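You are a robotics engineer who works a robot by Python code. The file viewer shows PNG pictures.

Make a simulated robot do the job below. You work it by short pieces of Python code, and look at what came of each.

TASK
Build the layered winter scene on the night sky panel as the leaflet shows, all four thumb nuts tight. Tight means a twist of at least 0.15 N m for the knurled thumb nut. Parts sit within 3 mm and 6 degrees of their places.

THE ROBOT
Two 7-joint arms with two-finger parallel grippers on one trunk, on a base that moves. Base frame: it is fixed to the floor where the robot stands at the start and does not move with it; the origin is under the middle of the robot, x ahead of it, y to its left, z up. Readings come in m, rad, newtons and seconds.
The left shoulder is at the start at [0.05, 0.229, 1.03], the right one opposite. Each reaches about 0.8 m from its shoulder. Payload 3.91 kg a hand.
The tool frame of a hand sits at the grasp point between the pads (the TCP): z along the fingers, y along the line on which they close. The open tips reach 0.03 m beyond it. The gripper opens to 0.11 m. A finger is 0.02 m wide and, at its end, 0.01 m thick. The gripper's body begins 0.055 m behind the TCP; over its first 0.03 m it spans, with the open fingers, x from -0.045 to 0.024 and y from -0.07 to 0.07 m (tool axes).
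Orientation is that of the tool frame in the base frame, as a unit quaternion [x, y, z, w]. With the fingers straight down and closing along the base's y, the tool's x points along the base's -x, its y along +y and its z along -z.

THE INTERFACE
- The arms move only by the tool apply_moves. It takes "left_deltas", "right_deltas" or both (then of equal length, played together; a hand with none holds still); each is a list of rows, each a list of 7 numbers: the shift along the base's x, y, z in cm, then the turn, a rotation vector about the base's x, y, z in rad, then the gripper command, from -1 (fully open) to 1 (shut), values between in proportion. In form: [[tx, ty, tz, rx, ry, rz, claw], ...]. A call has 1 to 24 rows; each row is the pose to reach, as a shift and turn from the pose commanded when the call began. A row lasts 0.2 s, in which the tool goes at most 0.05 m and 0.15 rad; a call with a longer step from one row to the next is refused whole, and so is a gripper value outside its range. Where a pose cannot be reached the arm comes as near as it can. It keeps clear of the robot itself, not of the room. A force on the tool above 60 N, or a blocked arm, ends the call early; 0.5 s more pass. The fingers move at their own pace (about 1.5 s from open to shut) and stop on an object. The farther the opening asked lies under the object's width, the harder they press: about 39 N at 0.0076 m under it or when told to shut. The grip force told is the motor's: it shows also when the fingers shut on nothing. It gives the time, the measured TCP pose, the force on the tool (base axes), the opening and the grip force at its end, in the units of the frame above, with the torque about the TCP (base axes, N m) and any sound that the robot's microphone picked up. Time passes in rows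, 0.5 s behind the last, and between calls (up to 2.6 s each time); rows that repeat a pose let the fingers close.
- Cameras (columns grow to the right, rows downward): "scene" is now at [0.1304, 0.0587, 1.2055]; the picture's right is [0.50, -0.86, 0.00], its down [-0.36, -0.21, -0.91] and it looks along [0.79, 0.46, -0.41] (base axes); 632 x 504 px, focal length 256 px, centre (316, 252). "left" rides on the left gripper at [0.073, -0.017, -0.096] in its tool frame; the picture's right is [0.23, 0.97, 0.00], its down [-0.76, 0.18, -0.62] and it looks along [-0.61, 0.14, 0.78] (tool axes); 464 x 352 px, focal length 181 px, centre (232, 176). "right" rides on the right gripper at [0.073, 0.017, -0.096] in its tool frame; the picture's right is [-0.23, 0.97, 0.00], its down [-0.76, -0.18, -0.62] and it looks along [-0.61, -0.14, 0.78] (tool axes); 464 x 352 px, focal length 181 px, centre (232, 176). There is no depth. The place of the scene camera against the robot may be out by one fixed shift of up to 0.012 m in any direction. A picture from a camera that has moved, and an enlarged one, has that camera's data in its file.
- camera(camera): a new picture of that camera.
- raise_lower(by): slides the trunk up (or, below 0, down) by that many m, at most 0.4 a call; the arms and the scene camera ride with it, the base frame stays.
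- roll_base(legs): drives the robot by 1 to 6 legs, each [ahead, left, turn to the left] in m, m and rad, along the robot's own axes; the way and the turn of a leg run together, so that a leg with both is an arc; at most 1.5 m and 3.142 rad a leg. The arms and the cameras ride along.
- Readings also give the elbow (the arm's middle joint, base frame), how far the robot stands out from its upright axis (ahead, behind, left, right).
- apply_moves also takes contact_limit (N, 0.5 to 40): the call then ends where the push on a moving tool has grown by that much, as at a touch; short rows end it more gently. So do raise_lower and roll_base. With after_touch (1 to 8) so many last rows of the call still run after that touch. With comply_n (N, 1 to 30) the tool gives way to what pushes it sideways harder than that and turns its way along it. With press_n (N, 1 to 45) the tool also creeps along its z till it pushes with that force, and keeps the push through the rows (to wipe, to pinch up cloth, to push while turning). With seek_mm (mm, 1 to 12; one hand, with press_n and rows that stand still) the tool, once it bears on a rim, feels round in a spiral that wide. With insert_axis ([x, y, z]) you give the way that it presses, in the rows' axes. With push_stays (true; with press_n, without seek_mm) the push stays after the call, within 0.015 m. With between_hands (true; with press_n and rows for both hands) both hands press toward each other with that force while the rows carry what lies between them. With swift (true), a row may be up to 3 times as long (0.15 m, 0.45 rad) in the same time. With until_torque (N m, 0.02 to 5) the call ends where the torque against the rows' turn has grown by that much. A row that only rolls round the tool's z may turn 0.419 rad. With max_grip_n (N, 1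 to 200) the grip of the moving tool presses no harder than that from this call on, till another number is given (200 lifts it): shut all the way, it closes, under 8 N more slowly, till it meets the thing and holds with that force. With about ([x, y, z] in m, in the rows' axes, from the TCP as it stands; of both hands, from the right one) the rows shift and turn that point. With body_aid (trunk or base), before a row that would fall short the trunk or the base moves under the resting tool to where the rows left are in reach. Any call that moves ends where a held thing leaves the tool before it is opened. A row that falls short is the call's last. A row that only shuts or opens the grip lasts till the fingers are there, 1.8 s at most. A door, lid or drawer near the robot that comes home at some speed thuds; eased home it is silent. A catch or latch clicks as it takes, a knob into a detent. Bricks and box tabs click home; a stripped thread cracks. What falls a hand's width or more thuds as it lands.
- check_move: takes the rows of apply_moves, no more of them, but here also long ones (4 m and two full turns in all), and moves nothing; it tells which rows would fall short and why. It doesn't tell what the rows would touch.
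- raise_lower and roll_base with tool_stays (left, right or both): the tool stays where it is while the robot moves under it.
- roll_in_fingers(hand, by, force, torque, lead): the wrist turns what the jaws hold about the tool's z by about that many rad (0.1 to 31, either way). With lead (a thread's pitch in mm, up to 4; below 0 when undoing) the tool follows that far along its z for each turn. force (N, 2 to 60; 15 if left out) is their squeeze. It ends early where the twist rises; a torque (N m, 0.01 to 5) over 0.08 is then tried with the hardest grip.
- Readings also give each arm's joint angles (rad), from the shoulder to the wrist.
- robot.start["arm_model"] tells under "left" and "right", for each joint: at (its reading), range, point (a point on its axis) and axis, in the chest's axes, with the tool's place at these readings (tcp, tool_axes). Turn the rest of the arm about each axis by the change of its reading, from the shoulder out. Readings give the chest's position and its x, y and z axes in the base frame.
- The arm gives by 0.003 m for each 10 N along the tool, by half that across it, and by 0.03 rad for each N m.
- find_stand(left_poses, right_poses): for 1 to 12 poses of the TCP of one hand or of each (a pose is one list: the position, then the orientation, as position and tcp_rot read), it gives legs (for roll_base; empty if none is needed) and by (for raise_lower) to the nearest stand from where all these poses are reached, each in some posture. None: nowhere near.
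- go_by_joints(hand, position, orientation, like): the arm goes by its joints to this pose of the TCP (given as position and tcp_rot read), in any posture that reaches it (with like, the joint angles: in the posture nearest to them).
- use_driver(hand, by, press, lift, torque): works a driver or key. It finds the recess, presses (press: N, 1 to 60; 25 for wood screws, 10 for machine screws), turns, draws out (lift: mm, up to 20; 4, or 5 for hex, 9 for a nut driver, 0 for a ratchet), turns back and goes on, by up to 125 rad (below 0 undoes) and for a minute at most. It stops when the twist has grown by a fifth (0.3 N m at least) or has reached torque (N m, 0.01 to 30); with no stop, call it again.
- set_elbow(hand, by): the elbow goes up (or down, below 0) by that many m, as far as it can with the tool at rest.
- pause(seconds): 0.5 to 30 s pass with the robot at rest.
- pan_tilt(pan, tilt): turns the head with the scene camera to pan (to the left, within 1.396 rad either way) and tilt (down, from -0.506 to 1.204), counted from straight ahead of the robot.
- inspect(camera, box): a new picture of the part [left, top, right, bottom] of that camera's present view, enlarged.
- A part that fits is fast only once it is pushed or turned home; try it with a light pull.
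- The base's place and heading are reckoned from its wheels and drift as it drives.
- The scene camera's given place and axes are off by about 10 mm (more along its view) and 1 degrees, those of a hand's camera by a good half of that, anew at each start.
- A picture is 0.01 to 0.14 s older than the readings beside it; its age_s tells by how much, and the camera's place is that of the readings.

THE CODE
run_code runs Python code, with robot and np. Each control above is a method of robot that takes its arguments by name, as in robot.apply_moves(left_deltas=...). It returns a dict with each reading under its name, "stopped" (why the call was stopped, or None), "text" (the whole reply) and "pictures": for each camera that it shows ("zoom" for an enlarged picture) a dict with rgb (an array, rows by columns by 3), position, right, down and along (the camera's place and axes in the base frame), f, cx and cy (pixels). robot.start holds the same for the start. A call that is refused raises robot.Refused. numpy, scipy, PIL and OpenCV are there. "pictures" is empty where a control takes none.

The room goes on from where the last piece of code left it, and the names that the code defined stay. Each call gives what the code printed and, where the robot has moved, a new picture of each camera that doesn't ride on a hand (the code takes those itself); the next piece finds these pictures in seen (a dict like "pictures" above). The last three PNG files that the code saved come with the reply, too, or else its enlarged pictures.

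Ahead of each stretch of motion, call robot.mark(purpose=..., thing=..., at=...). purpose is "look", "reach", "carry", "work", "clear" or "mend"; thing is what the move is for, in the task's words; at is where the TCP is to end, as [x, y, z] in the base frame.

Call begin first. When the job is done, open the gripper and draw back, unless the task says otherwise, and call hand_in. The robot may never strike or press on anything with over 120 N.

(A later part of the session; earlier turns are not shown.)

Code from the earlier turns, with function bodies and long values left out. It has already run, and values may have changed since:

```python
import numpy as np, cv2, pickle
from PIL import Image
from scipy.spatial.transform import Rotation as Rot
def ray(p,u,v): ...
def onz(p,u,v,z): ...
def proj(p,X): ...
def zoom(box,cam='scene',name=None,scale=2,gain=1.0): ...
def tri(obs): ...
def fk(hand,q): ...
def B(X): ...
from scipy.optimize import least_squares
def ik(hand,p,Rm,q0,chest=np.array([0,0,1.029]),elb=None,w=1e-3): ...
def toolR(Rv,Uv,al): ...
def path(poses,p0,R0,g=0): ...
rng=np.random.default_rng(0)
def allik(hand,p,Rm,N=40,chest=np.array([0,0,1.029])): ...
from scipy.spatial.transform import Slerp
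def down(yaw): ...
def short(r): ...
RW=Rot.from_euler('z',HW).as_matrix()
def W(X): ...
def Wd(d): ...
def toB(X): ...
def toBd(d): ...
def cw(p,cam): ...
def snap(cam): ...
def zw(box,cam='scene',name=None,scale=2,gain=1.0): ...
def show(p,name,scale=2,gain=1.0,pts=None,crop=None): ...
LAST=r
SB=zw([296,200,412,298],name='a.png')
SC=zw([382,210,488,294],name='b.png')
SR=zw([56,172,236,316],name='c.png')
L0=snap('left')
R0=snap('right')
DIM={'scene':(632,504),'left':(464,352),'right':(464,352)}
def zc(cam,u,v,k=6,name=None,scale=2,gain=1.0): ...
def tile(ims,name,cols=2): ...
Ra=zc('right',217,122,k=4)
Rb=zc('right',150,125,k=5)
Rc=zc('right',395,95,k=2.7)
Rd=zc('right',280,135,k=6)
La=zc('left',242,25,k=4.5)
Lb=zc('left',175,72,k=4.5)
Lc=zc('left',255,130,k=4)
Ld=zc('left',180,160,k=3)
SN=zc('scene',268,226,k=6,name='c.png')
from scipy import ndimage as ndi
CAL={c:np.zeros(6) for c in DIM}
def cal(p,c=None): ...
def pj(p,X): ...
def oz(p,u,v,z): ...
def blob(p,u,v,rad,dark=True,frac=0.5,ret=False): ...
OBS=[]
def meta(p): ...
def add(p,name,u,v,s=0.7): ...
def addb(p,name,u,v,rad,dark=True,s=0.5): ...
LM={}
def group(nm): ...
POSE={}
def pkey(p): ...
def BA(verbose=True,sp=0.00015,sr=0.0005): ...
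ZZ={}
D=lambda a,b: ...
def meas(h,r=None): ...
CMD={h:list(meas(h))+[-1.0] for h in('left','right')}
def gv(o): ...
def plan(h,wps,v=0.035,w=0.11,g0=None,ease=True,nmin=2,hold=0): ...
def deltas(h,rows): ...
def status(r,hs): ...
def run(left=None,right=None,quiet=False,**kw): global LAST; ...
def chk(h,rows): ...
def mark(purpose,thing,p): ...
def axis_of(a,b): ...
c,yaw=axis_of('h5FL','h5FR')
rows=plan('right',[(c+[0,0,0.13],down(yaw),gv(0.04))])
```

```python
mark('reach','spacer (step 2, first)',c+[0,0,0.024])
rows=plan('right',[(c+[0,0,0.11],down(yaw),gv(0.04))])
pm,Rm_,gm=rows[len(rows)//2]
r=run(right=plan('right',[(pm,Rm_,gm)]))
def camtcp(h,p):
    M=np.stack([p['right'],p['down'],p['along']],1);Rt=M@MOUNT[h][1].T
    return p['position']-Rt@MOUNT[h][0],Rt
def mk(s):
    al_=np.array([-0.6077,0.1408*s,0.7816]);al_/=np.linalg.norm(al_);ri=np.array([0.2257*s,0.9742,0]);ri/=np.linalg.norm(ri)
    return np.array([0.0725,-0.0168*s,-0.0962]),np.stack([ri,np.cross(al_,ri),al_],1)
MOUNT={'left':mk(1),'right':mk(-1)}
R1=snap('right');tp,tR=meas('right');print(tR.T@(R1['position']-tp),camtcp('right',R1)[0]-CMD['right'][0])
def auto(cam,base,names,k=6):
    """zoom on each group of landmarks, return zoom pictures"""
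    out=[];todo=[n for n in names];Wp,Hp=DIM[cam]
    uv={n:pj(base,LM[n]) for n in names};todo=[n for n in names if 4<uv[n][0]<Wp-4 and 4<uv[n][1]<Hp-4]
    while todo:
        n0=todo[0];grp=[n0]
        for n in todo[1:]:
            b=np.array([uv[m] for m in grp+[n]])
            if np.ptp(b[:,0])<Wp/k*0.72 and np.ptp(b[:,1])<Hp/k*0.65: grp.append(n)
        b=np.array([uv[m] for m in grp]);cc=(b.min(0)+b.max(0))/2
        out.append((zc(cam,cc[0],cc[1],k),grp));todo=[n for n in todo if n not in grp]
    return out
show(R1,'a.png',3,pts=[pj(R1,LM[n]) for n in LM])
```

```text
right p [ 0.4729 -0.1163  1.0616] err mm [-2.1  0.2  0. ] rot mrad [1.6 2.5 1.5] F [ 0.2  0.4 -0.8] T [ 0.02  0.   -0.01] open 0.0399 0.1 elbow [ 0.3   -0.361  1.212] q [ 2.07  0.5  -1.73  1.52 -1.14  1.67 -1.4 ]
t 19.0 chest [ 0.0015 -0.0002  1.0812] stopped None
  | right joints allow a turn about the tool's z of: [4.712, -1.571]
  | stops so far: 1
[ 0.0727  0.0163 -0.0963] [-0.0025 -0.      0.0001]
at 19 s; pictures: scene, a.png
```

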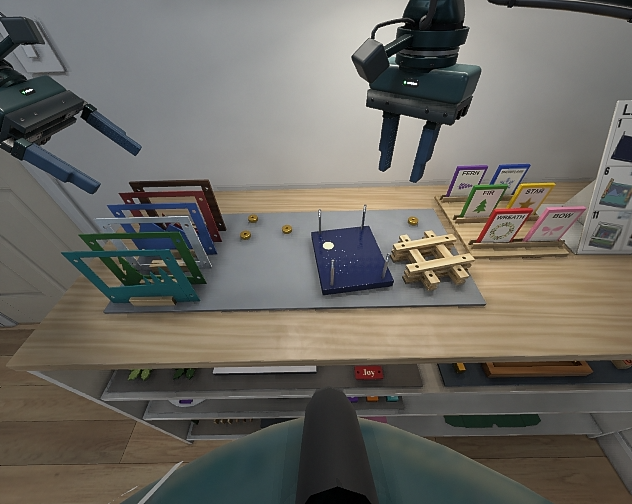

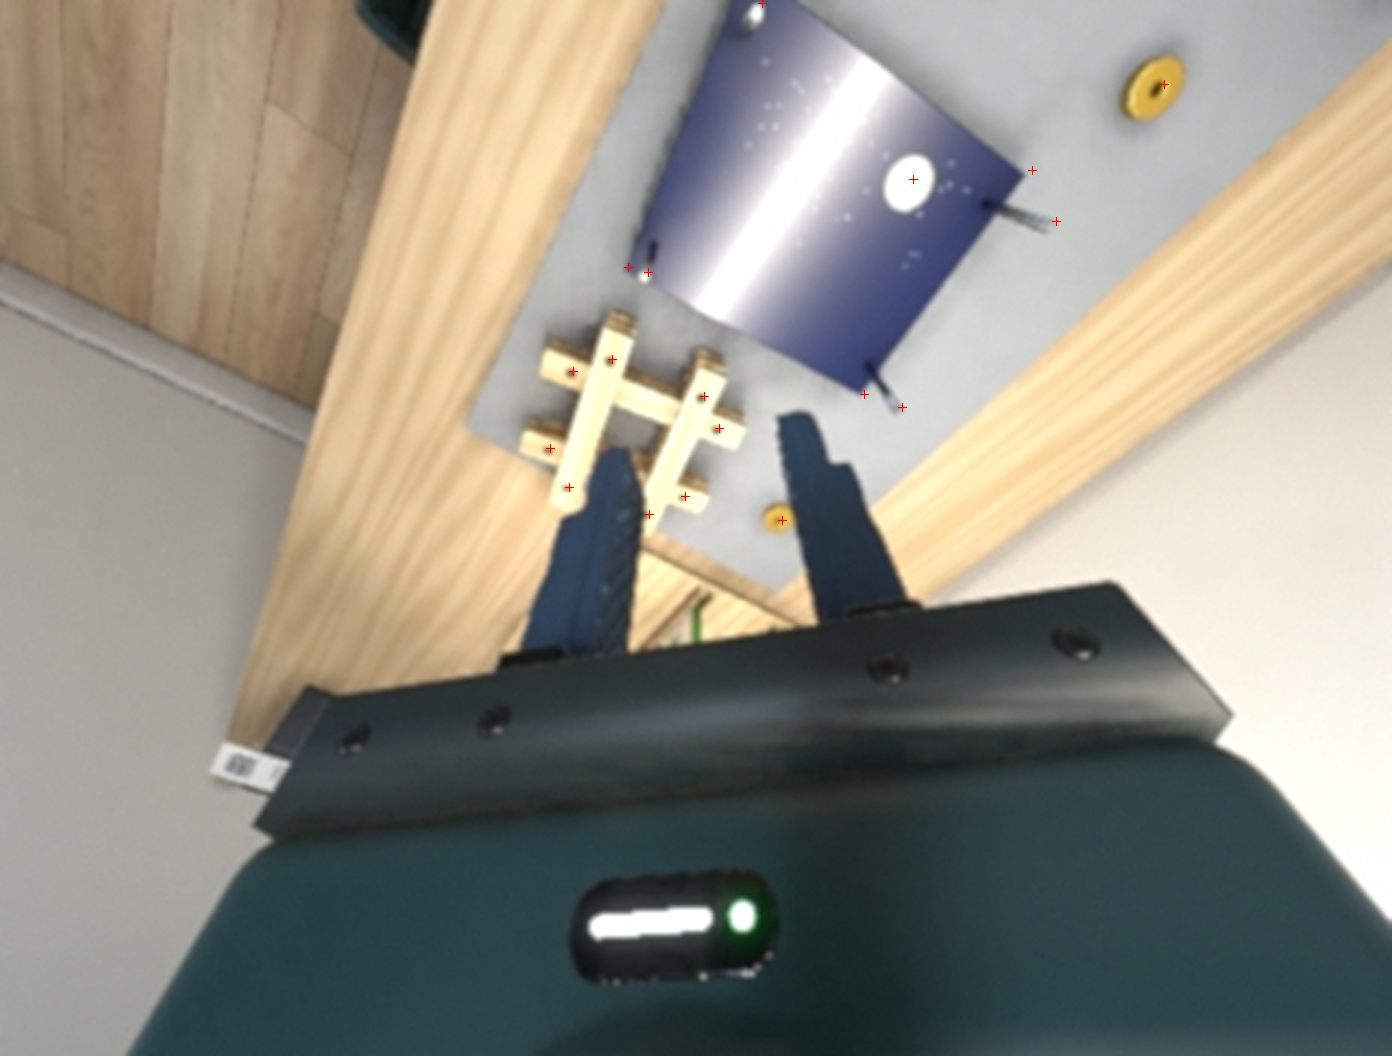

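```python
nms=[n for n in LM if n[0] not in 'pq']
A=auto('right',R1,nms,k=5)
print([g for _,g in A])
ims=[show(p,None,1.5,pts=[pj(p,LM[n]) for n in g]) for p,g in A]
tile(ims[:4],'a.png');
if len(ims)>4: tile(ims[4:8],'b.png')
```

```text
[['cFL', 'moon', 'tFL'], ['cFR', 'h4LF', 'h4RF', 'h5FL', 'n4'], ['cNR', 'h4LN', 'h5NL', 'tNR'], ['h4RN', 'h5FR', 'h5NR'], ['n1'], ['tFR']]
at 19 s; pictures: a.png, b.png
```

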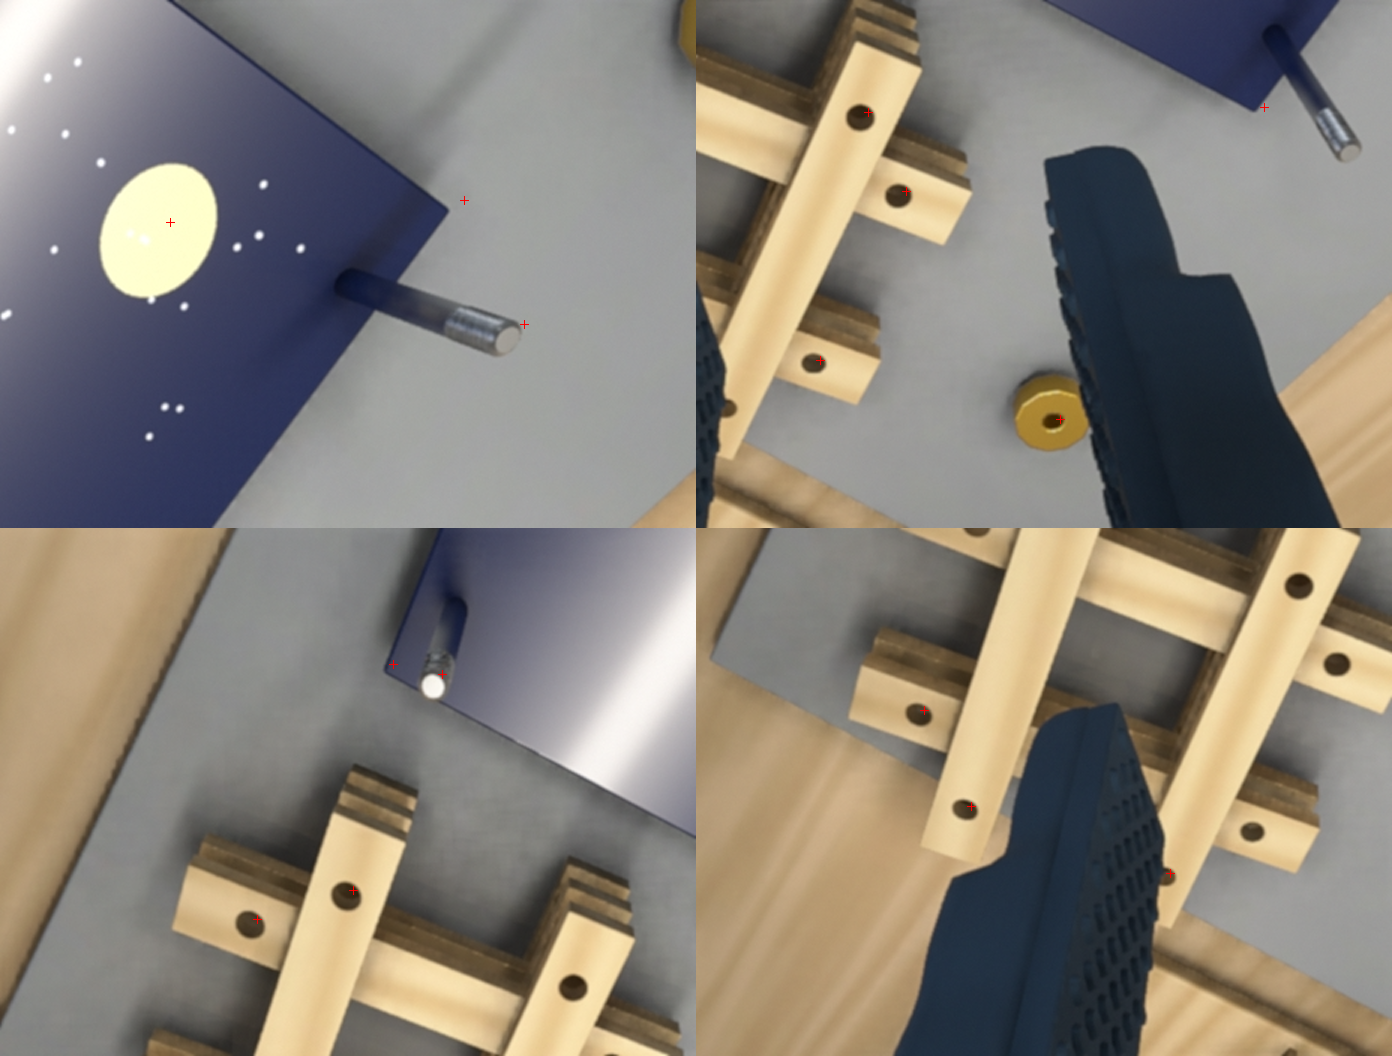

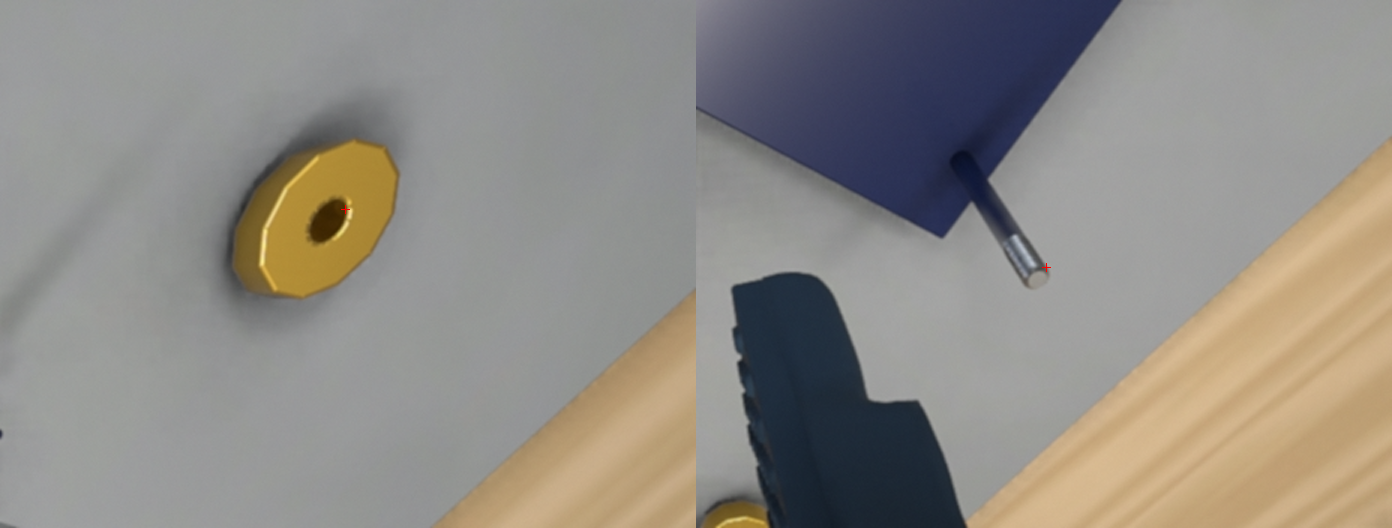

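```python
def T2(k,u,v,s=1.5): return (u-696*(k%2))/s,(v-528*(k//2))/s
p0,p1,p2,p3,p4,p5=[a[0] for a in A]
addb(p0,'moon',*T2(0,158,230),44,False);add(p0,'cFL',*T2(0,449,211),1.0);add(p0,'tFL',*T2(0,507.5,339.5))
add(p1,'cFR',*T2(1,1255,111),1.0);add(p1,'tFR',*T2(1,1351,152));add(p5,'tFR',*T2(1,1037,279.5))
for n,u,v in [('h5FL',860,117),('h4LF',898,195),('h4RF',813,363)]: addb(p1,n,*T2(1,u,v),9)
addb(p1,'n4',*T2(1,1053,421),7)
add(p2,'cNR',*T2(2,385,671),1.2);addb(p2,'tNR',*T2(2,433,686),8,False)
for n,u,v in [('h5NL',346,896),('h4LN',250,925)]: addb(p2,n,*T2(2,u,v),10)
for n,u,v in [('h4RN',919,714),('h5NR',965,809)]: addb(p3,n,*T2(3,u,v),8.5)
addb(p4,'n1',*T2(0,328,220),15,s=1.0)
BA(sp=0.0004,sr=0.001)
c,yaw=axis_of('h5FL','h5FR');print(c,np.degrees(yaw))
r=run(right=plan('right',[(c+[0,0,0.075],down(yaw),gv(0.04))]))
R2=snap('right');tp,tR=meas('right');print(tR.T@(R2['position']-tp),camtcp('right',R2)[0]-CMD['right'][0])
A=auto('right',R2,nms,k=4)
print([g for _,g in A])
ims=[show(p,None,1.5,pts=[pj(p,LM[n]) for n in g]) for p,g in A]
tile(ims[:4],'a.png');
if len(ims)>4: tile(ims[4:8],'b.png')
```

```text
scene [ -6.4071   0.0522  -4.0993   7.747  -11.5178  22.0882] sd [1.8 2.8 2.9 1.9 3.8 3.5]
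left [-1.1858 -1.6733  1.6239 -0.3286  1.4673 -4.2389] sd [2.5 2.5 3.8 3.4 3.5 4.6]
right [-1.5773 -4.0083 -9.0887  2.7403 -2.4411 -0.5601] sd [1.5 2.5 3.  2.3 3.3 3.8]
{'zbase': 0.8249, 'zh4': 0.8367, 'zh5': 0.8447, 'znut': 0.8177, 'zpan': 0.9453, 'ztip': 0.8934} rms 0.38 n 85
bad []
tFL [0.5762 0.0031 0.8934] [1.9 1.6 3.9]
tFR [ 0.5895 -0.096   0.8934] [1.9 1.6 3.9]
tNL [ 0.4273 -0.0167  0.8934] [1.4 1.2 3.9]
tNR [ 0.4408 -0.1161  0.8934] [1.4 1.2 3.9]
[ 0.5205 -0.2181  0.8447] 101.64384520170861
right p [ 0.5213 -0.2161  0.9183] err mm [ 0.8  2.  -1.4] rot mrad [ 3.1  2.5 -1.3] F [-0.8  1.  -0.5] T [ 0.01  0.01 -0.03] open 0.0399 0.1 elbow [ 0.294 -0.411  1.148] q [ 1.87  0.68 -1.94  1.51 -1.32  1.42 -1.01]
t 21.2 chest [0.0014 0.0007 1.0808] stopped None
  | right joints allow a turn about the tool's z of: [4.189, -1.92]
  | stops so far: 1
[ 0.0721  0.0162 -0.0966] [ 0.0005  0.0016 -0.0011]
[['cNR'], ['h4LF', 'h4RF', 'n4'], ['h4LN', 'h4RN'], ['h5FL', 'h5NL'], ['h5FR', 'h5NR']]
at 21 s; pictures: scene, a.png, b.png
```

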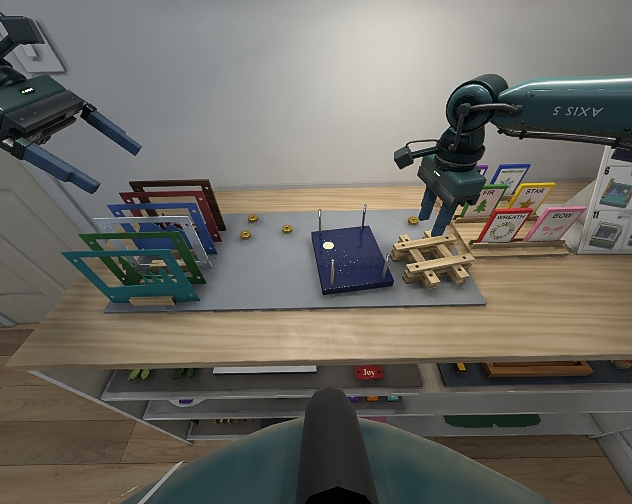

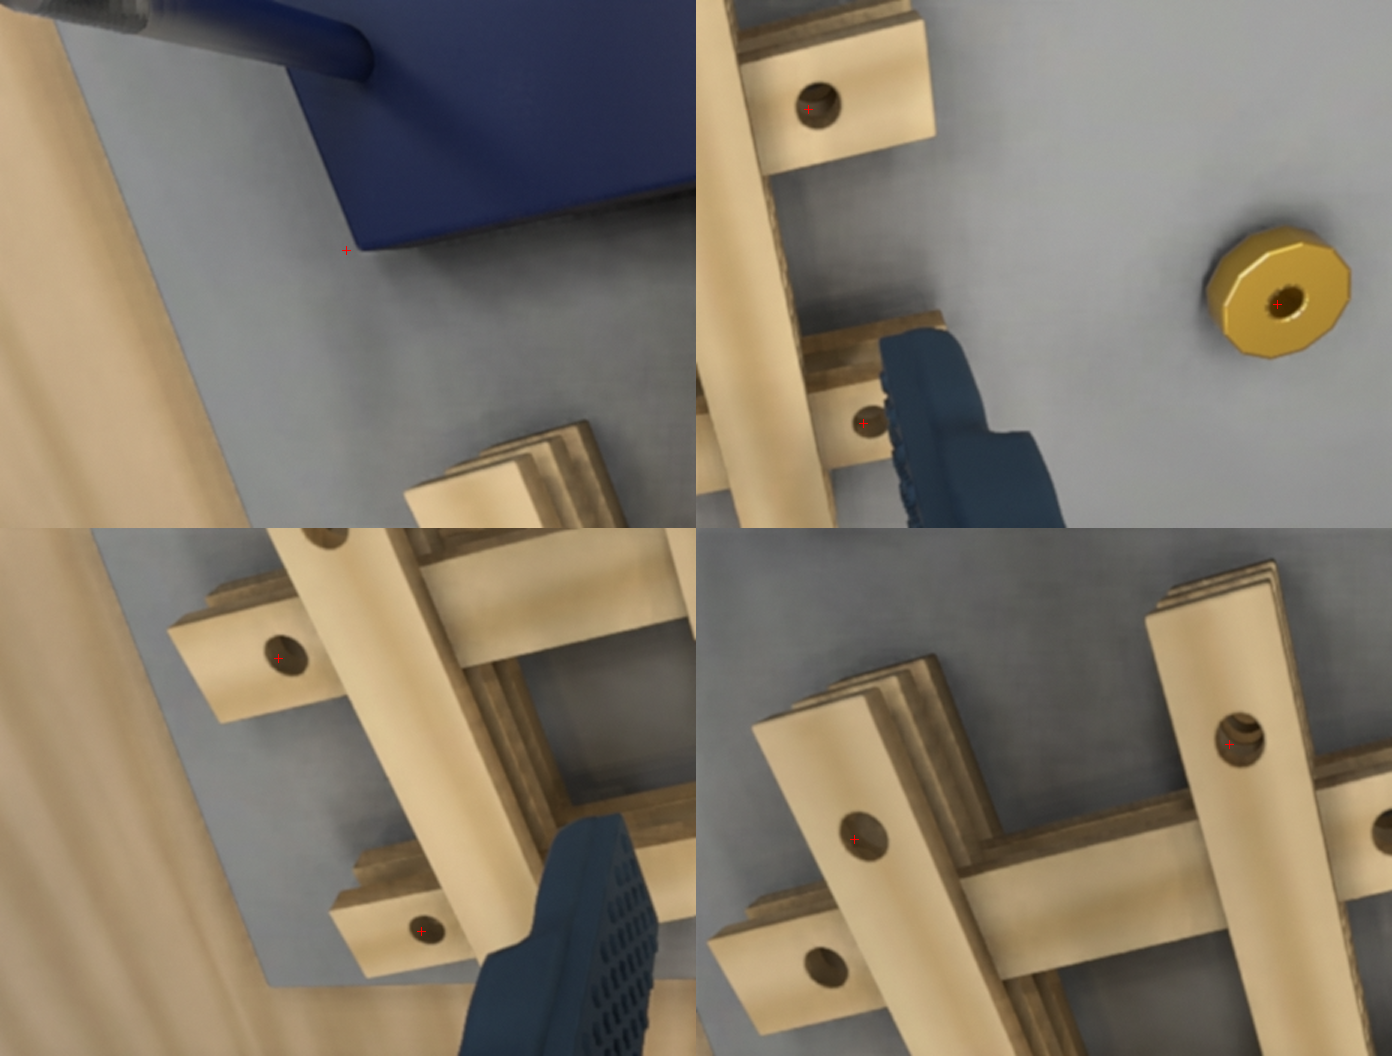

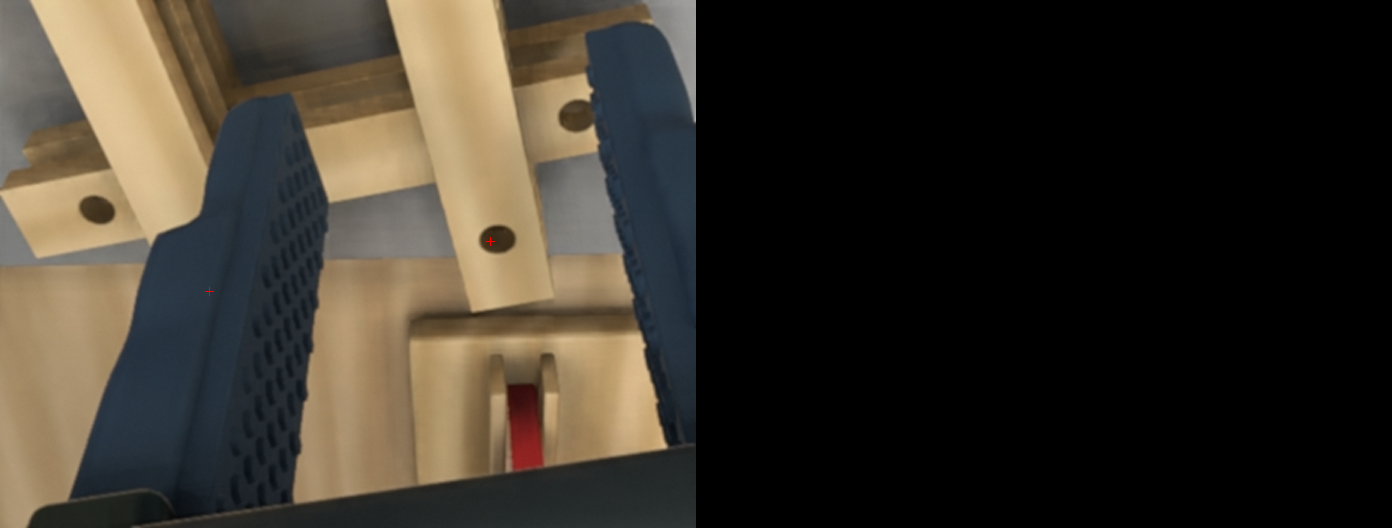

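```python
p0,p1,p2,p3,p4=[a[0] for a in A]
add(p0,'cNR',*T2(0,360,251),1.5)
addb(p1,'h4LF',*T2(1,818,105),15);addb(p1,'n4',*T2(1,1286,302),11,s=1.0)
addb(p2,'h4LN',*T2(2,286,655),14);addb(p2,'h4RN',*T2(2,427,929),11)
add(p3,'h5FL',*T2(3,1240,739.5));addb(p3,'h5NL',*T2(3,864,836),16);addb(p4,'h5FR',*T2(0,497,239),11)
BA(sp=0.0004,sr=0.001)
Fa=zc('right',205,160,k=6);Fb=zc('right',265,148,k=6)
tp,tR=camtcp('right',R2);uv=pj(seen and cw(seen['scene'],'scene'),tp+tR@[0,0,0.01])
Fs=zc('scene',*uv,k=6,name='b.png',gain=1.5)
tile([show(Fa,None,3,2.5,crop=(140,60,372,240)),show(Fb,None,3,2.5,crop=(120,50,352,230)),show(Rd,None,3,2.5,crop=(232,60,464,240)),show(Ra,None,3,2.5,crop=(0,172,232,352))],'a.png')
```

```text
scene [ -5.1787  -0.3979  -3.5452   7.387  -12.6014  21.1804] sd [1.5 2.8 2.8 1.7 3.4 3.2]
left [-1.6068 -2.1961  2.0506 -0.0163  1.552  -5.365 ] sd [2.3 2.  3.7 3.3 3.3 4.4]
right [-1.9338 -3.1189 -8.1935  3.5371 -1.6557 -1.5063] sd [1.  2.4 3.  1.9 2.9 3.5]
{'zbase': 0.8243, 'zh4': 0.8364, 'zh5': 0.8444, 'znut': 0.8172, 'zpan': 0.9449, 'ztip': 0.893} rms 0.39 n 93
bad []
tFL [0.577  0.0025 0.893 ] [1.3 1.3 3.7]
tFR [ 0.5904 -0.0966  0.893 ] [1.1 1.2 3.7]
tNL [ 0.4281 -0.0175  0.893 ] [1.  0.9 3.7]
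tNR [ 0.4417 -0.1169  0.893 ] [0.8 0.8 3.7]
at 21 s; pictures: b.png, a.png
```

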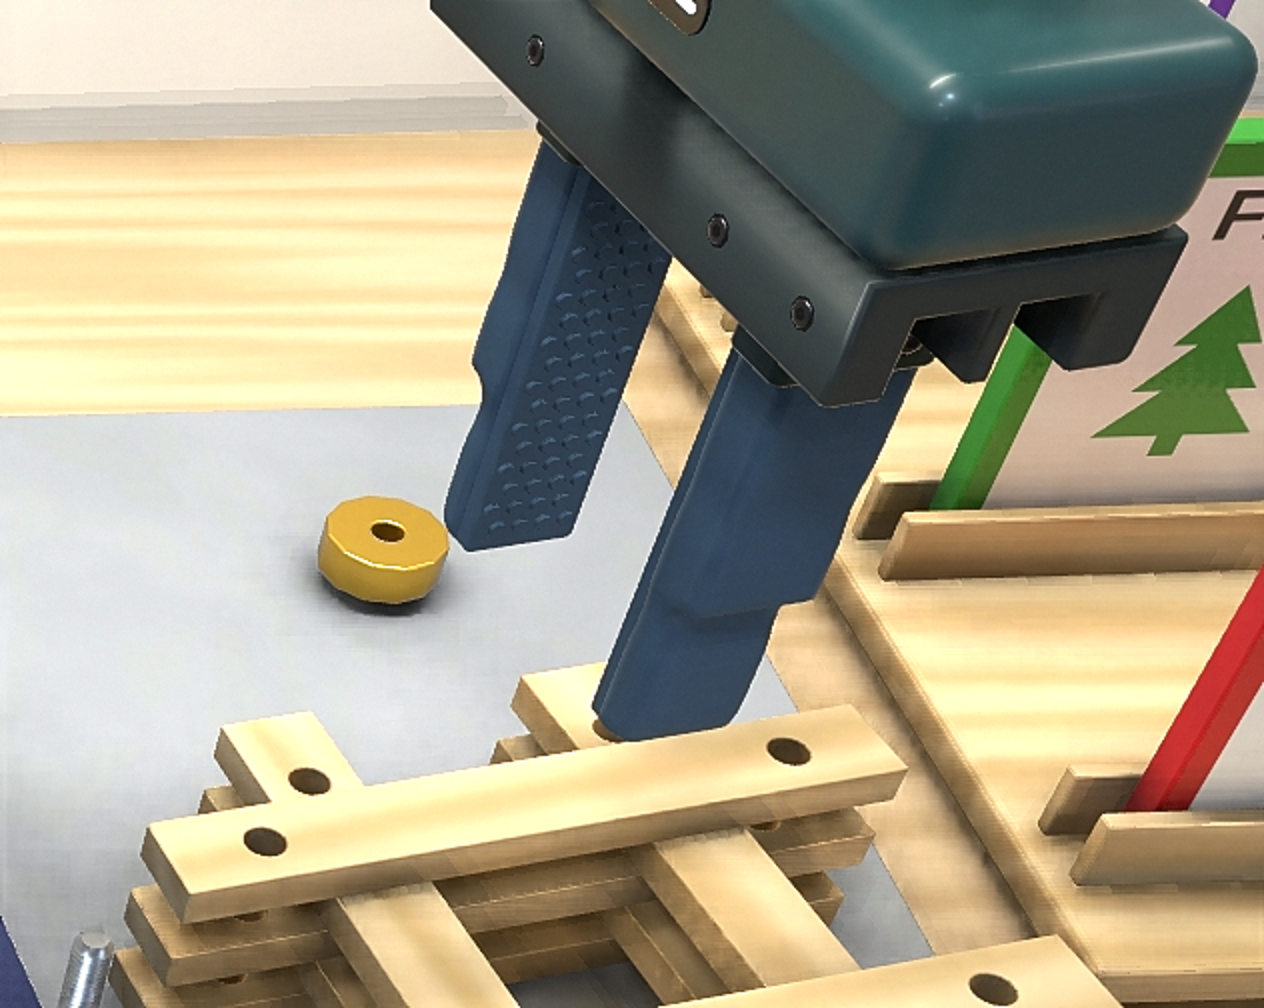

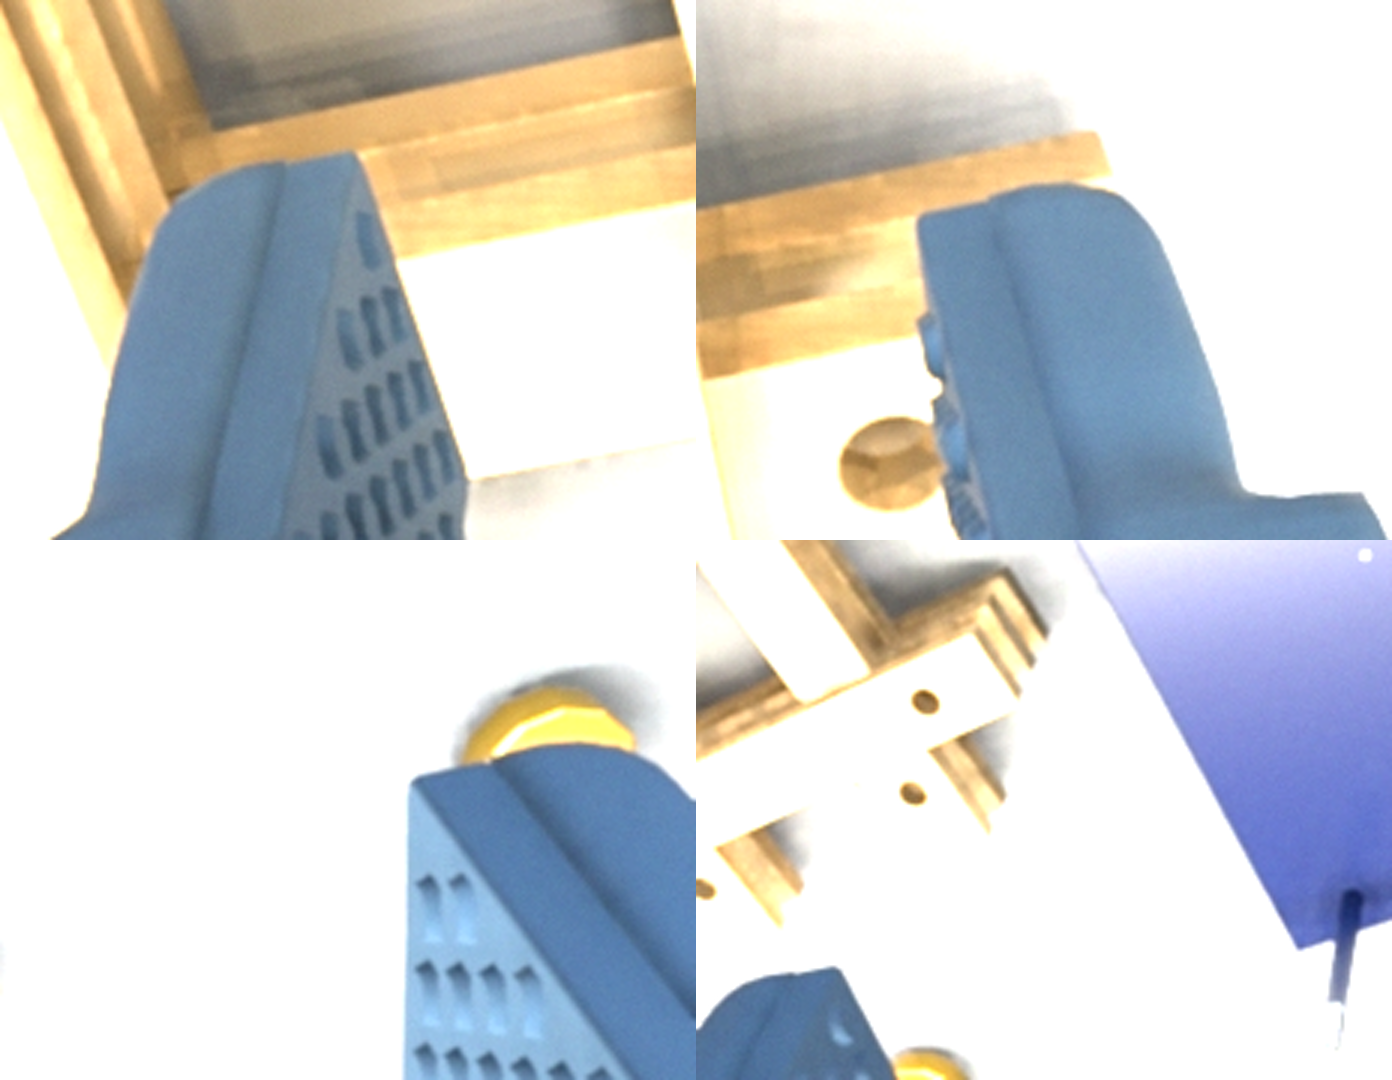

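```python
TOBS=[]
def addt(p,h,hp,sx,sy,o,u,v,s=1.5):
    tp,tR=camtcp(h,hp);TOBS.append((meta(p),tp,tR,sx,sy,o,u,v,s,p['cam']==h,pkey(hp)))
TP=np.array([0.0095,0.0005,0.03])
def BA(verbose=True,sp=0.0004,sr=0.001):
    global TP
    names=sorted({o[1] for o in OBS})
    for n in names:
        if n not in LM:
            ob=[(cal(o[0]),o[2],o[3]) for o in OBS if o[1]==n]
            LM[n]=tri(ob)[0] if len({o[0]['cam'] for o in ob})>1 else onz(*ob[0],0.84)
    gs=sorted({group(n) for n in names if group(n)});cams=list(DIM);AL=[o[0] for o in OBS]+[o[0] for o in TOBS];keys=sorted({pkey(o) for o in AL}|{o[10] for o in TOBS})
    ni=np.array([names.index(o[1]) for o in OBS]);ci=np.array([cams.index(o['cam']) for o in AL]);ki=np.array([keys.index(pkey(o)) for o in AL])
    Ms=np.array([np.stack([o['right'],o['down'],o['along']],1) for o in AL]);Ps=np.array([o['position'] for o in AL]);F=np.array([o['f'] for o in AL])
    UV=np.array([[o[2]-o[0]['cx'],o[3]-o[0]['cy']] for o in OBS]+[[o[6]-o[0]['cx'],o[7]-o[0]['cy']] for o in TOBS]);S=np.array([o[4] for o in OBS]+[o[8] for o in TOBS])
    km=np.array([1.0]*len(OBS)+[0.0 if o[9] else 1.0 for o in TOBS])
    tT=np.array([o[1] for o in TOBS]);tR=np.array([o[2] for o in TOBS]);tS=np.array([o[3:6] for o in TOBS])
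    ga=np.array([(i,gs.index(group(n))) for i,n in enumerate(names) if group(n)])
    N=len(names);pri=np.array([[.012,.012,.015,.015,.015,.015],[.004,.004,.006,.008,.008,.008],[.004,.004,.006,.008,.008,.008]]);G=len(gs);b=18+3*N+G
    x0=np.concatenate([np.concatenate([CAL[c] for c in cams]),np.concatenate([LM[n] for n in names]),[np.mean([LM[n][2] for n in names if group(n)==g]) for g in gs],TP,np.concatenate([POSE.get(k,np.zeros(6)) for k in keys])])
    def f(x,raw=False):
        C=x[:18].reshape(3,6);X=x[18:18+3*N].reshape(N,3);Z=x[18+3*N:b];t=x[b:b+3];K=x[b+3:].reshape(-1,6)
        Xt=tT+np.einsum('nij,nj->ni',tR,np.stack([tS[:,0]*t[0],tS[:,1]*(tS[:,2]/2+t[1]),np.full(len(tS),t[2])],1))
        c=C[ci]+K[ki]*km[:,None];d=np.einsum('nij,ni->nj',Ms,np.vstack([X[ni],Xt])-Ps)-c[:,:3];d=Rot.from_rotvec(-c[:,3:]).apply(d)
        e=F[:,None]*d[:,:2]/d[:,2:]-UV
        if raw: return e
        e=e/S[:,None];e=e*np.sqrt(2/(np.sqrt(1+e**2/4)+1))
        return np.concatenate([e.ravel(),(C/pri).ravel(),(X[ga[:,0],2]-Z[ga[:,1]])/0.0001,(K/np.array([sp]*3+[sr]*3)).ravel(),(t-[0.0095,0.0005,0.03])/[.0007,.0007,.0004]])
    s=least_squares(f,x0,x_scale=1e-3,method='lm');x=s.x
    sd=np.sqrt(np.diag(np.linalg.inv(s.jac.T@s.jac)))
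    for i,c in enumerate(cams): CAL[c]=x[6*i:6*i+6].copy()
    for i,n in enumerate(names): LM[n]=x[18+3*i:21+3*i].copy()
    for i,g in enumerate(gs): ZZ[g]=x[18+3*N+i]
    TP=x[b:b+3].copy();K=x[b+3:].reshape(-1,6)
    for i,k in enumerate(keys): POSE[k]=K[i].copy()
    e=f(x,True)
    if verbose:
        for i,c in enumerate(cams): print(c,(CAL[c]*1000).round(1),'sd',(sd[6*i:6*i+6]*1000).round(1))
        print({g:round(float(z),4) for g,z in ZZ.items()},'rms',np.sqrt((e**2).mean()).round(2),'n',len(OBS),'TP',TP,'K rms',(np.sqrt((K**2).mean(0))*1000).round(2))
        print('bad',[(o[0]['cam'],o[1],e[i].round(1).tolist()) for i,o in enumerate(OBS) if np.abs(e[i]).max()>3*o[4]],'tool',e[len(OBS):].round(1).tolist())
        for i,n in enumerate(names):
            if n[0]=='t' : print(n,LM[n],(sd[18+3*i:21+3*i]*1000).round(1))
addt(Fa,'right',R2,1,-1,0.0399,140+357/3,60+151/3);addt(Fa,'right',R2,-1,-1,0.0399,140+467/3,60+482/3,2.5)
addt(Fb,'right',R2,1,1,0.0399,120+(917-696)/3,50+213/3)
addt(Rd,'right',R0,1,1,0.1101,232+410/3,60+(779-540)/3);addt(Ra,'right',R0,1,-1,0.1101,(837-696)/3,172+(966-540)/3)
addt(Fs,'right',R2,1,1,0.0399,467/2,551/2,1.2);addt(Fs,'right',R2,-1,1,0.0399,571/2,537/2,1.2)
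for nm,u,v in [('h5FL',265,841),('h5FR',788,751),('h5NR',993,989),('h4LF',309,780)]: addb(Fs,nm,u/2,v/2,11)
addb(Fs,'n4',388/2,531/2,7);add(Fs,'tNR',94/2,939/2)
BA()
for n in sorted(LM):
    if n[0] in 'hn': print(n,LM[n])
print(D('tNL','tNR'),D('tFL','tFR'),D('tNL','tFL'),D('tNR','tFR'),D('h5FL','h5FR'),D('h5NL','h5NR'),D('h4LF','h4LN'),D('cNL','cNR'),D('cNL','cFL'),D('pblue','qblue'))
# sizes
b=blob(p3,*T2(3,864,836),16,ret=True);q=cal(p3);dd=LM['h5NL']-q['position'];zc_=dd@q['along'];print('hole dia',2*np.sqrt(b[1]/np.pi*(zc_/q['f'])**2*(zc_/np.linalg.norm(dd))/(abs(dd[2])/np.linalg.norm(dd))))
print('spacer width',np.linalg.norm(oz(p3,*T2(3,1145,618),ZZ['zh5'])-oz(p3,*T2(3,1268,583),ZZ['zh5'])))
print('post dia',(431-396)/2/SB['f']*((LM['tNL']-[0,0,.01]-cal(SB)['position'])@cal(SB)['along']))
```

```text
miss h5NR None 496.5 494.5
scene [ -3.6  -2.9  -5.7   7.1 -13.9  21.2] sd [1.  0.9 1.  1.6 1.9 1.8]
left [-0.6 -3.5 -0.8  0.7  3.2 -4.8] sd [1.7 1.3 1.6 3.2 3.1 2.8]
right [ -3.2  -0.4 -10.5   5.1  -1.   -1.6] sd [0.3 0.4 0.7 1.5 1.5 1.9]
{'zbase': 0.8286, 'zh4': 0.8406, 'zh5': 0.8486, 'znut': 0.8216, 'zpan': 0.9487, 'ztip': 0.8971} rms 0.41 n 98 TP [0.0098 0.0009 0.03  ] K rms [0.25 0.1  0.08 0.36 0.36 0.14]
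bad [] tool [[-0.8, 0.5], [0.8, -0.7], [-0.4, 1.0], [-0.1, -0.7], [0.7, -0.2], [-0.4, 0.5], [0.0, -0.7]]
tFL [0.5759 0.0017 0.8971] [0.6 0.4 0.7]
tFR [ 0.5892 -0.0972  0.897 ] [0.6 0.4 0.7]
tNL [ 0.4275 -0.0184  0.897 ] [0.5 0.4 0.7]
tNR [ 0.441  -0.1175  0.8971] [0.4 0.4 0.7]
h4LF [ 0.5341 -0.1854  0.8406]
h4LN [ 0.4361 -0.2057  0.8406]
h4RF [ 0.5462 -0.2442  0.8406]
h4RN [ 0.4483 -0.2644  0.8406]
h5FL [ 0.5104 -0.1699  0.8486]
h5FR [ 0.5307 -0.2679  0.8486]
h5NL [ 0.4517 -0.182   0.8486]
h5NR [ 0.4719 -0.28    0.8486]
n1 [0.6078 0.0824 0.8216]
n2 [0.5897 0.1809 0.8216]
n3 [0.6538 0.1735 0.8216]
n4 [ 0.6294 -0.2301  0.8216]
0.1 0.0998 0.1497 0.1496 0.1001 0.1 0.1 0.1387 0.1685 0.1688
hole dia 0.0073064651902226534
spacer width 0.01747667857608899
post dia 0.005956648916970571
at 21 s; pictures: none, as the robot has not moved
```

```python
c,yaw=axis_of('h5FL','h5FR')
off=camtcp('right',R2)[0]-CMD['right'][0]
pg=np.array([c[0],c[1],ZZ['zh5']-0.0068+0.03])-off
mark('reach','spacer (step 2, first)',pg)
rows=plan('right',[(pg,down(yaw),gv(0.032))],v=0.02)
rows+=[(pg,down(yaw),gv(0.032))]+[(pg,down(yaw),1.0)]*3
r=run(right=rows,max_grip_n=25)
R3=snap('right');tp,tR=camtcp('right',R3);print('true-cmd',tp-CMD['right'][0],tp,tR.T@(c-tp))
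def pointzoom(cam,base,X,k=6):
    uv=pj(base,X);return zc(cam,uv[0],uv[1],k)
Ha=pointzoom('right',R3,LM['h5FL']);Hb=pointzoom('right',R3,LM['h5FR'])
S=snap('scene');Hs=pointzoom('scene',S,c)
tile([show(Ha,None,1.5,pts=[pj(Ha,LM['h5FL'])]),show(Hb,None,1.5,pts=[pj(Hb,LM['h5FR'])])],'a.png');show(Hs,'b.png',2,pts=[pj(Hs,LM[n]) for n in('h5FL','h5FR','h5NL')])
```

```text
right p [ 0.5176 -0.2193  0.8743] err mm [-2.5  1.2  1.3] rot mrad [ 3.1  2.5 -2.4] F [ 0.   0.1 -0.8] T [ 0.05 -0.02  0.  ] open 0.0169 22.4 elbow [ 0.295 -0.411  1.136] q [ 1.82  0.69 -1.99  1.53 -1.36  1.32 -1.  ]
t 23.7 chest [ 0.0017 -0.0008  1.0784] stopped None
  | right joints allow a turn about the tool's z of: [4.189, -1.92]
  | stops so far: 1
true-cmd [-0.0008  0.0014 -0.0006] [ 0.5192 -0.2191  0.8723] [-0.0002  0.0013  0.0237]
at 24 s; pictures: scene, a.png, b.png
```

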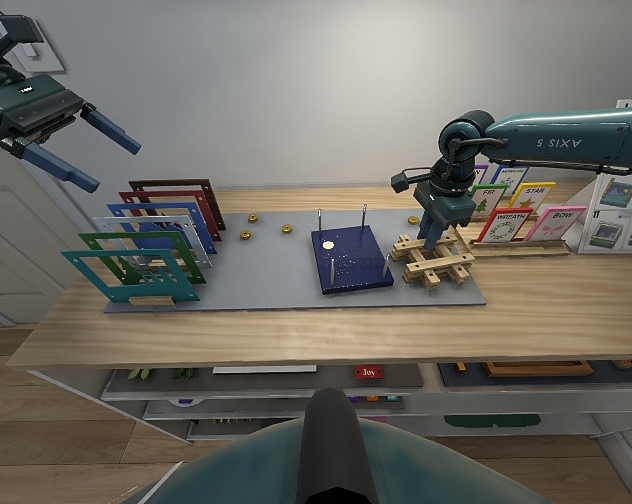

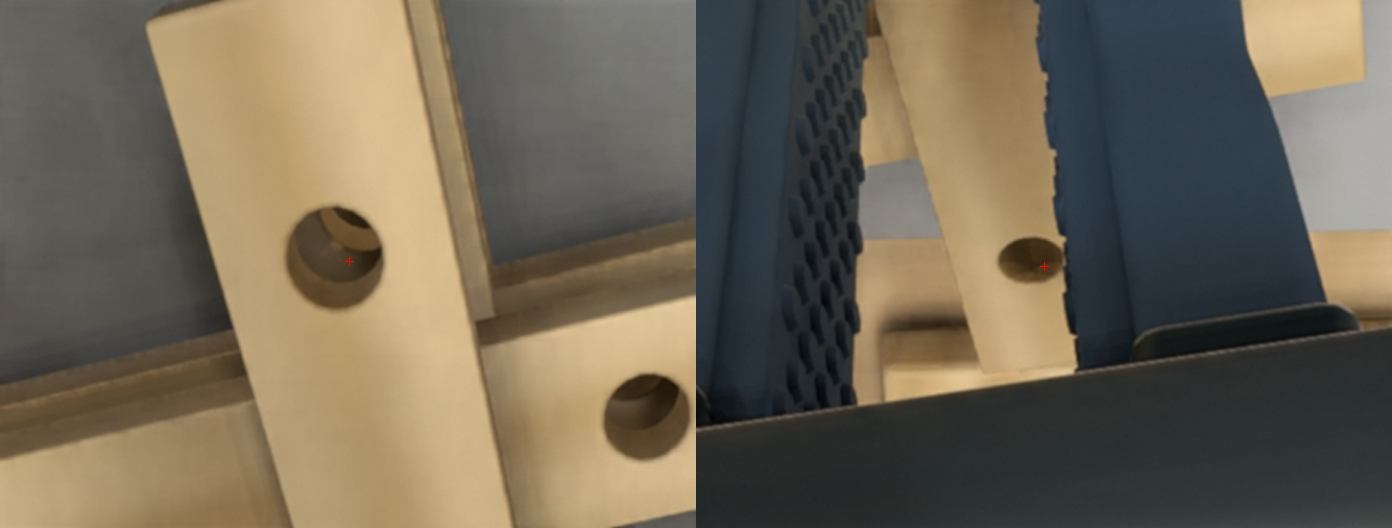

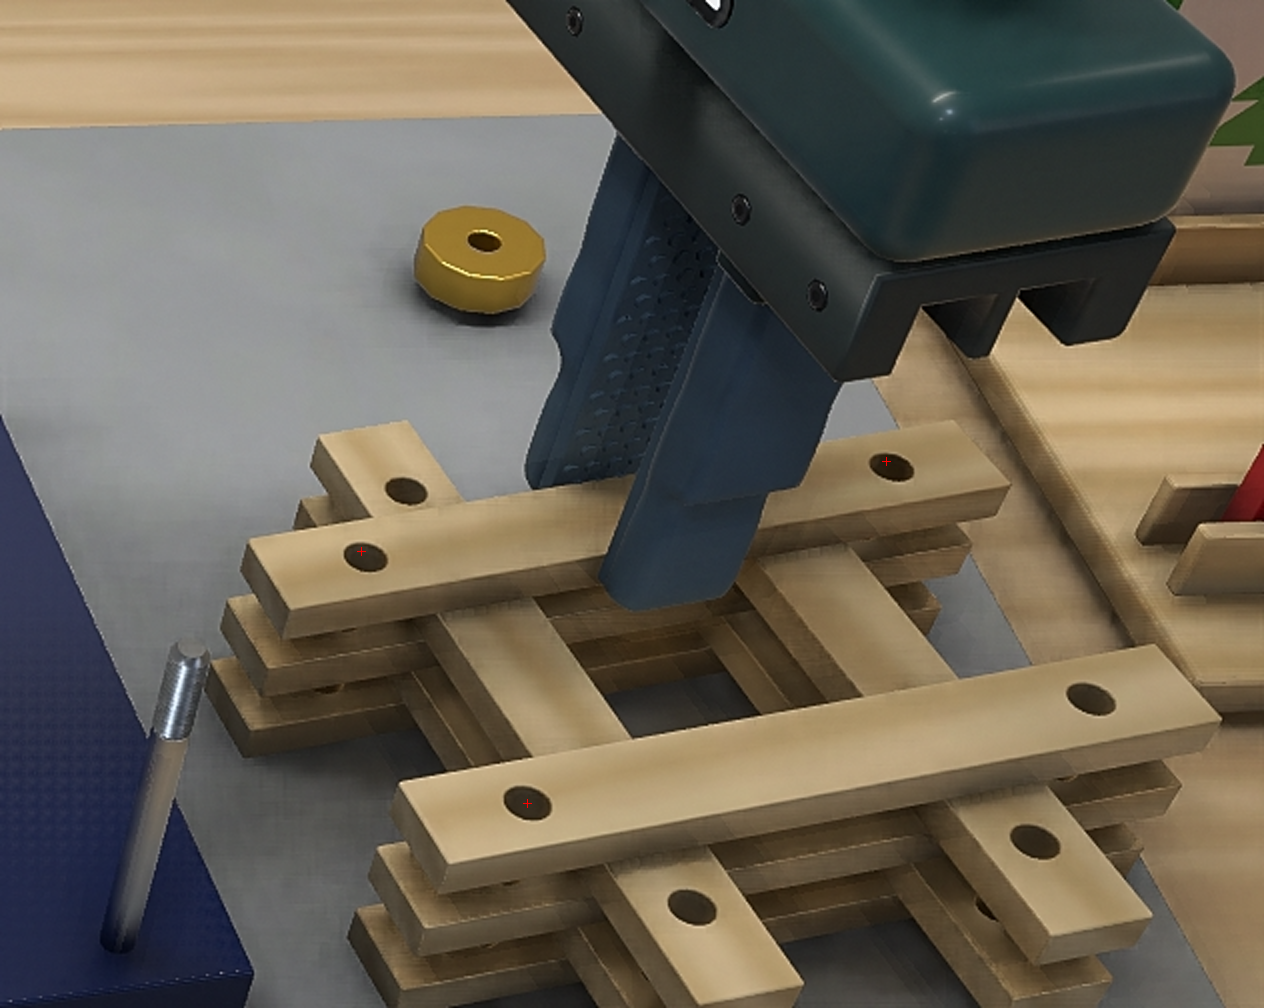

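```python
def circ(p,X0,nrm,r,sign=1,span=0.45,it=3,fix=False,angs=None,dbg=False,c=None):
    """fit a circle lying in the plane (X0,nrm); sign=+1: brighter outside, -1: darker outside, 0: any"""
    q=cal(p,c);img=cv2.GaussianBlur(p['rgb'].astype(np.float32),(0,0),0.7)
    nrm=np.array(nrm,float);nrm/=np.linalg.norm(nrm);e1=np.cross(nrm,[0,1,0.01]);e1/=np.linalg.norm(e1);e2=np.cross(nrm,e1)
    X=np.array(X0,float);th=np.linspace(0,2*np.pi,72,endpoint=False) if angs is None else angs;rr=r
    for k in range(it):
        sp_=span if k==0 else max(span/(1+k),0.2)
        rs=np.linspace(rr*(1-sp_),rr*(1+sp_),61);dirs=np.cos(th)[:,None]*e1+np.sin(th)[:,None]*e2
        uv=proj(q,X+dirs[:,None,:]*rs[None,:,None]).astype(np.float32)-0.5
        s=cv2.remap(img,uv[...,0],uv[...,1],cv2.INTER_CUBIC,borderMode=cv2.BORDER_REPLICATE)
        g=ndi.gaussian_filter1d(s,1.5,axis=1,order=1);g=np.linalg.norm(g,axis=2) if sign==0 else sign*g.mean(2)
        j=g[:,2:-2].argmax(1)+2;i=np.arange(len(th));w=np.maximum(g[i,j],0);w=np.minimum(w/np.median(w),1.0)
        a,b,c_=g[i,j-1],g[i,j],g[i,j+1];dj=np.clip(0.5*(a-c_)/np.minimum(a-2*b+c_,-1e-9),-1,1)
        R_=rs[0]+(j+dj)*(rs[1]-rs[0]);pts=np.stack([np.cos(th)*R_,np.sin(th)*R_],1)
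        best=None
        for t in range(60):
            ii=rng.choice(len(th),3,replace=False);P=pts[ii];A_=2*(P[1:]-P[0]);
            if abs(np.linalg.det(A_))<1e-7*rr/0.003: continue
            cc=np.linalg.solve(A_,(P[1:]**2).sum(1)-(P[0]**2).sum());r0=np.linalg.norm(P[0]-cc)
            if abs(r0-r)>0.15*r: continue
            sc=(w*np.exp(-((np.linalg.norm(pts-cc,axis=1)-r0)/(0.04*r))**2)).sum()
            if best is None or sc>best[0]: best=(sc,cc,r0)
        x0=[0,0,rr] if best is None else [*best[1],best[2]]
        so=least_squares(lambda x:np.concatenate([w*(np.linalg.norm(pts-x[:2],axis=1)-x[2])/(0.025*r),[(x[2]-r)/((0.004 if fix else 0.05)*r)]]),x0,loss='cauchy',x_scale=1e-3)
        X=X+so.x[0]*e1+so.x[1]*e2;rr=so.x[2]
    inl=float((np.abs(np.linalg.norm(pts-so.x[:2],axis=1)-rr)<0.06*r).mean())
    return dict(X=X,r=rr,uv=proj(q,X),inl=inl,ring=proj(q,X+rr*(np.cos(th[::6])[:,None]*e1+np.sin(th[::6])[:,None]*e2)))
def crop(p,uv,half=45,scale=4,pts=None,gain=1.0):
    a=np.clip(p['rgb'].astype(float)*gain,0,255).astype(np.uint8);a=np.pad(a,((half+60,half+60),(half+60,half+60),(0,0)))
    x0=int(np.clip(uv[0],-50,p['rgb'].shape[1]+50))-half;y0=int(np.clip(uv[1],-50,p['rgb'].shape[0]+50))-half
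    a=cv2.resize(a[y0+half+60:y0+3*half+60,x0+half+60:x0+3*half+60],None,fx=scale,fy=scale,interpolation=cv2.INTER_CUBIC)
    if pts is not None:
        for u,v in np.asarray(pts).reshape(-1,2): cv2.circle(a,(int(round((u-x0)*scale-.5)),int(round((v-y0)*scale-.5))),1,(255,0,0),-1)
    return a
UP=np.array([0,0,1.]);RH=0.00365
ims=[];HT=[]
for p,n in((Ha,'h5FL'),(Hb,'h5FR')):
    X0=LM[n]+[-0.0013,-0.0003,0]
    a=circ(p,X0,UP,RH);b=circ(Hs,X0,UP,RH);X,e=tri([(cal(p),*a['uv']),(cal(Hs),*b['uv'])])
    print(n,a['X'],a['r'],a['inl'],b['X'],b['r'],b['inl'],'tri',X,e,'tool',tR.T@(X-tp),tR.T@(a['X']-tp));HT.append(tR.T@(a['X']-tp))
    ims+=[crop(p,a['uv'],pts=a['ring']),crop(Hs,b['uv'],pts=b['ring'])]
for p,n in((SB,'tNL'),(SB,'tFR'),(Hs,'tNR'),(SN,'tFL')):
    a=circ(p,LM[n],UP,0.0021,sign=0,span=0.3);print(n,(a['X']-LM[n])*1000,a['r'],a['inl']);ims.append(crop(p,a['uv'],half=20,scale=9,pts=a['ring']))
tile(ims,'a.png',4)
```

```text
h5FL [ 0.5093 -0.1697  0.8486] 0.0036248994784736184 1.0 [ 0.509  -0.1702  0.8486] 0.003674290605938018 0.9861111111111112 tri [ 0.5092 -0.1701  0.8483] [0.0003, 0.0003] tool [0.0499 0.0001 0.0242] [0.0502 0.0003 0.0239]
h5FR [ 0.5291 -0.2669  0.8486] 0.0036182939787163244 0.9583333333333334 [ 0.5291 -0.2682  0.8486] 0.003708028526568495 0.9722222222222222 tri [ 0.5293 -0.2681  0.848 ] [0.0005, 0.0005] tool [-0.0502 -0.      0.0241] [-0.0489  0.0001  0.0235]
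tNL [ 0.0213 -0.1784  0.    ] 0.0020113157078644655 0.875
tFR [ 0.3745 -0.1569  0.    ] 0.0019582977834915714 0.5555555555555556
tNR [-0.0101 -0.104   0.    ] 0.0019410883394553487 0.6666666666666666
tFL [0.1005 0.1185 0.    ] 0.0019497235068880038 0.6527777777777778
at 24 s; pictures: a.png
```

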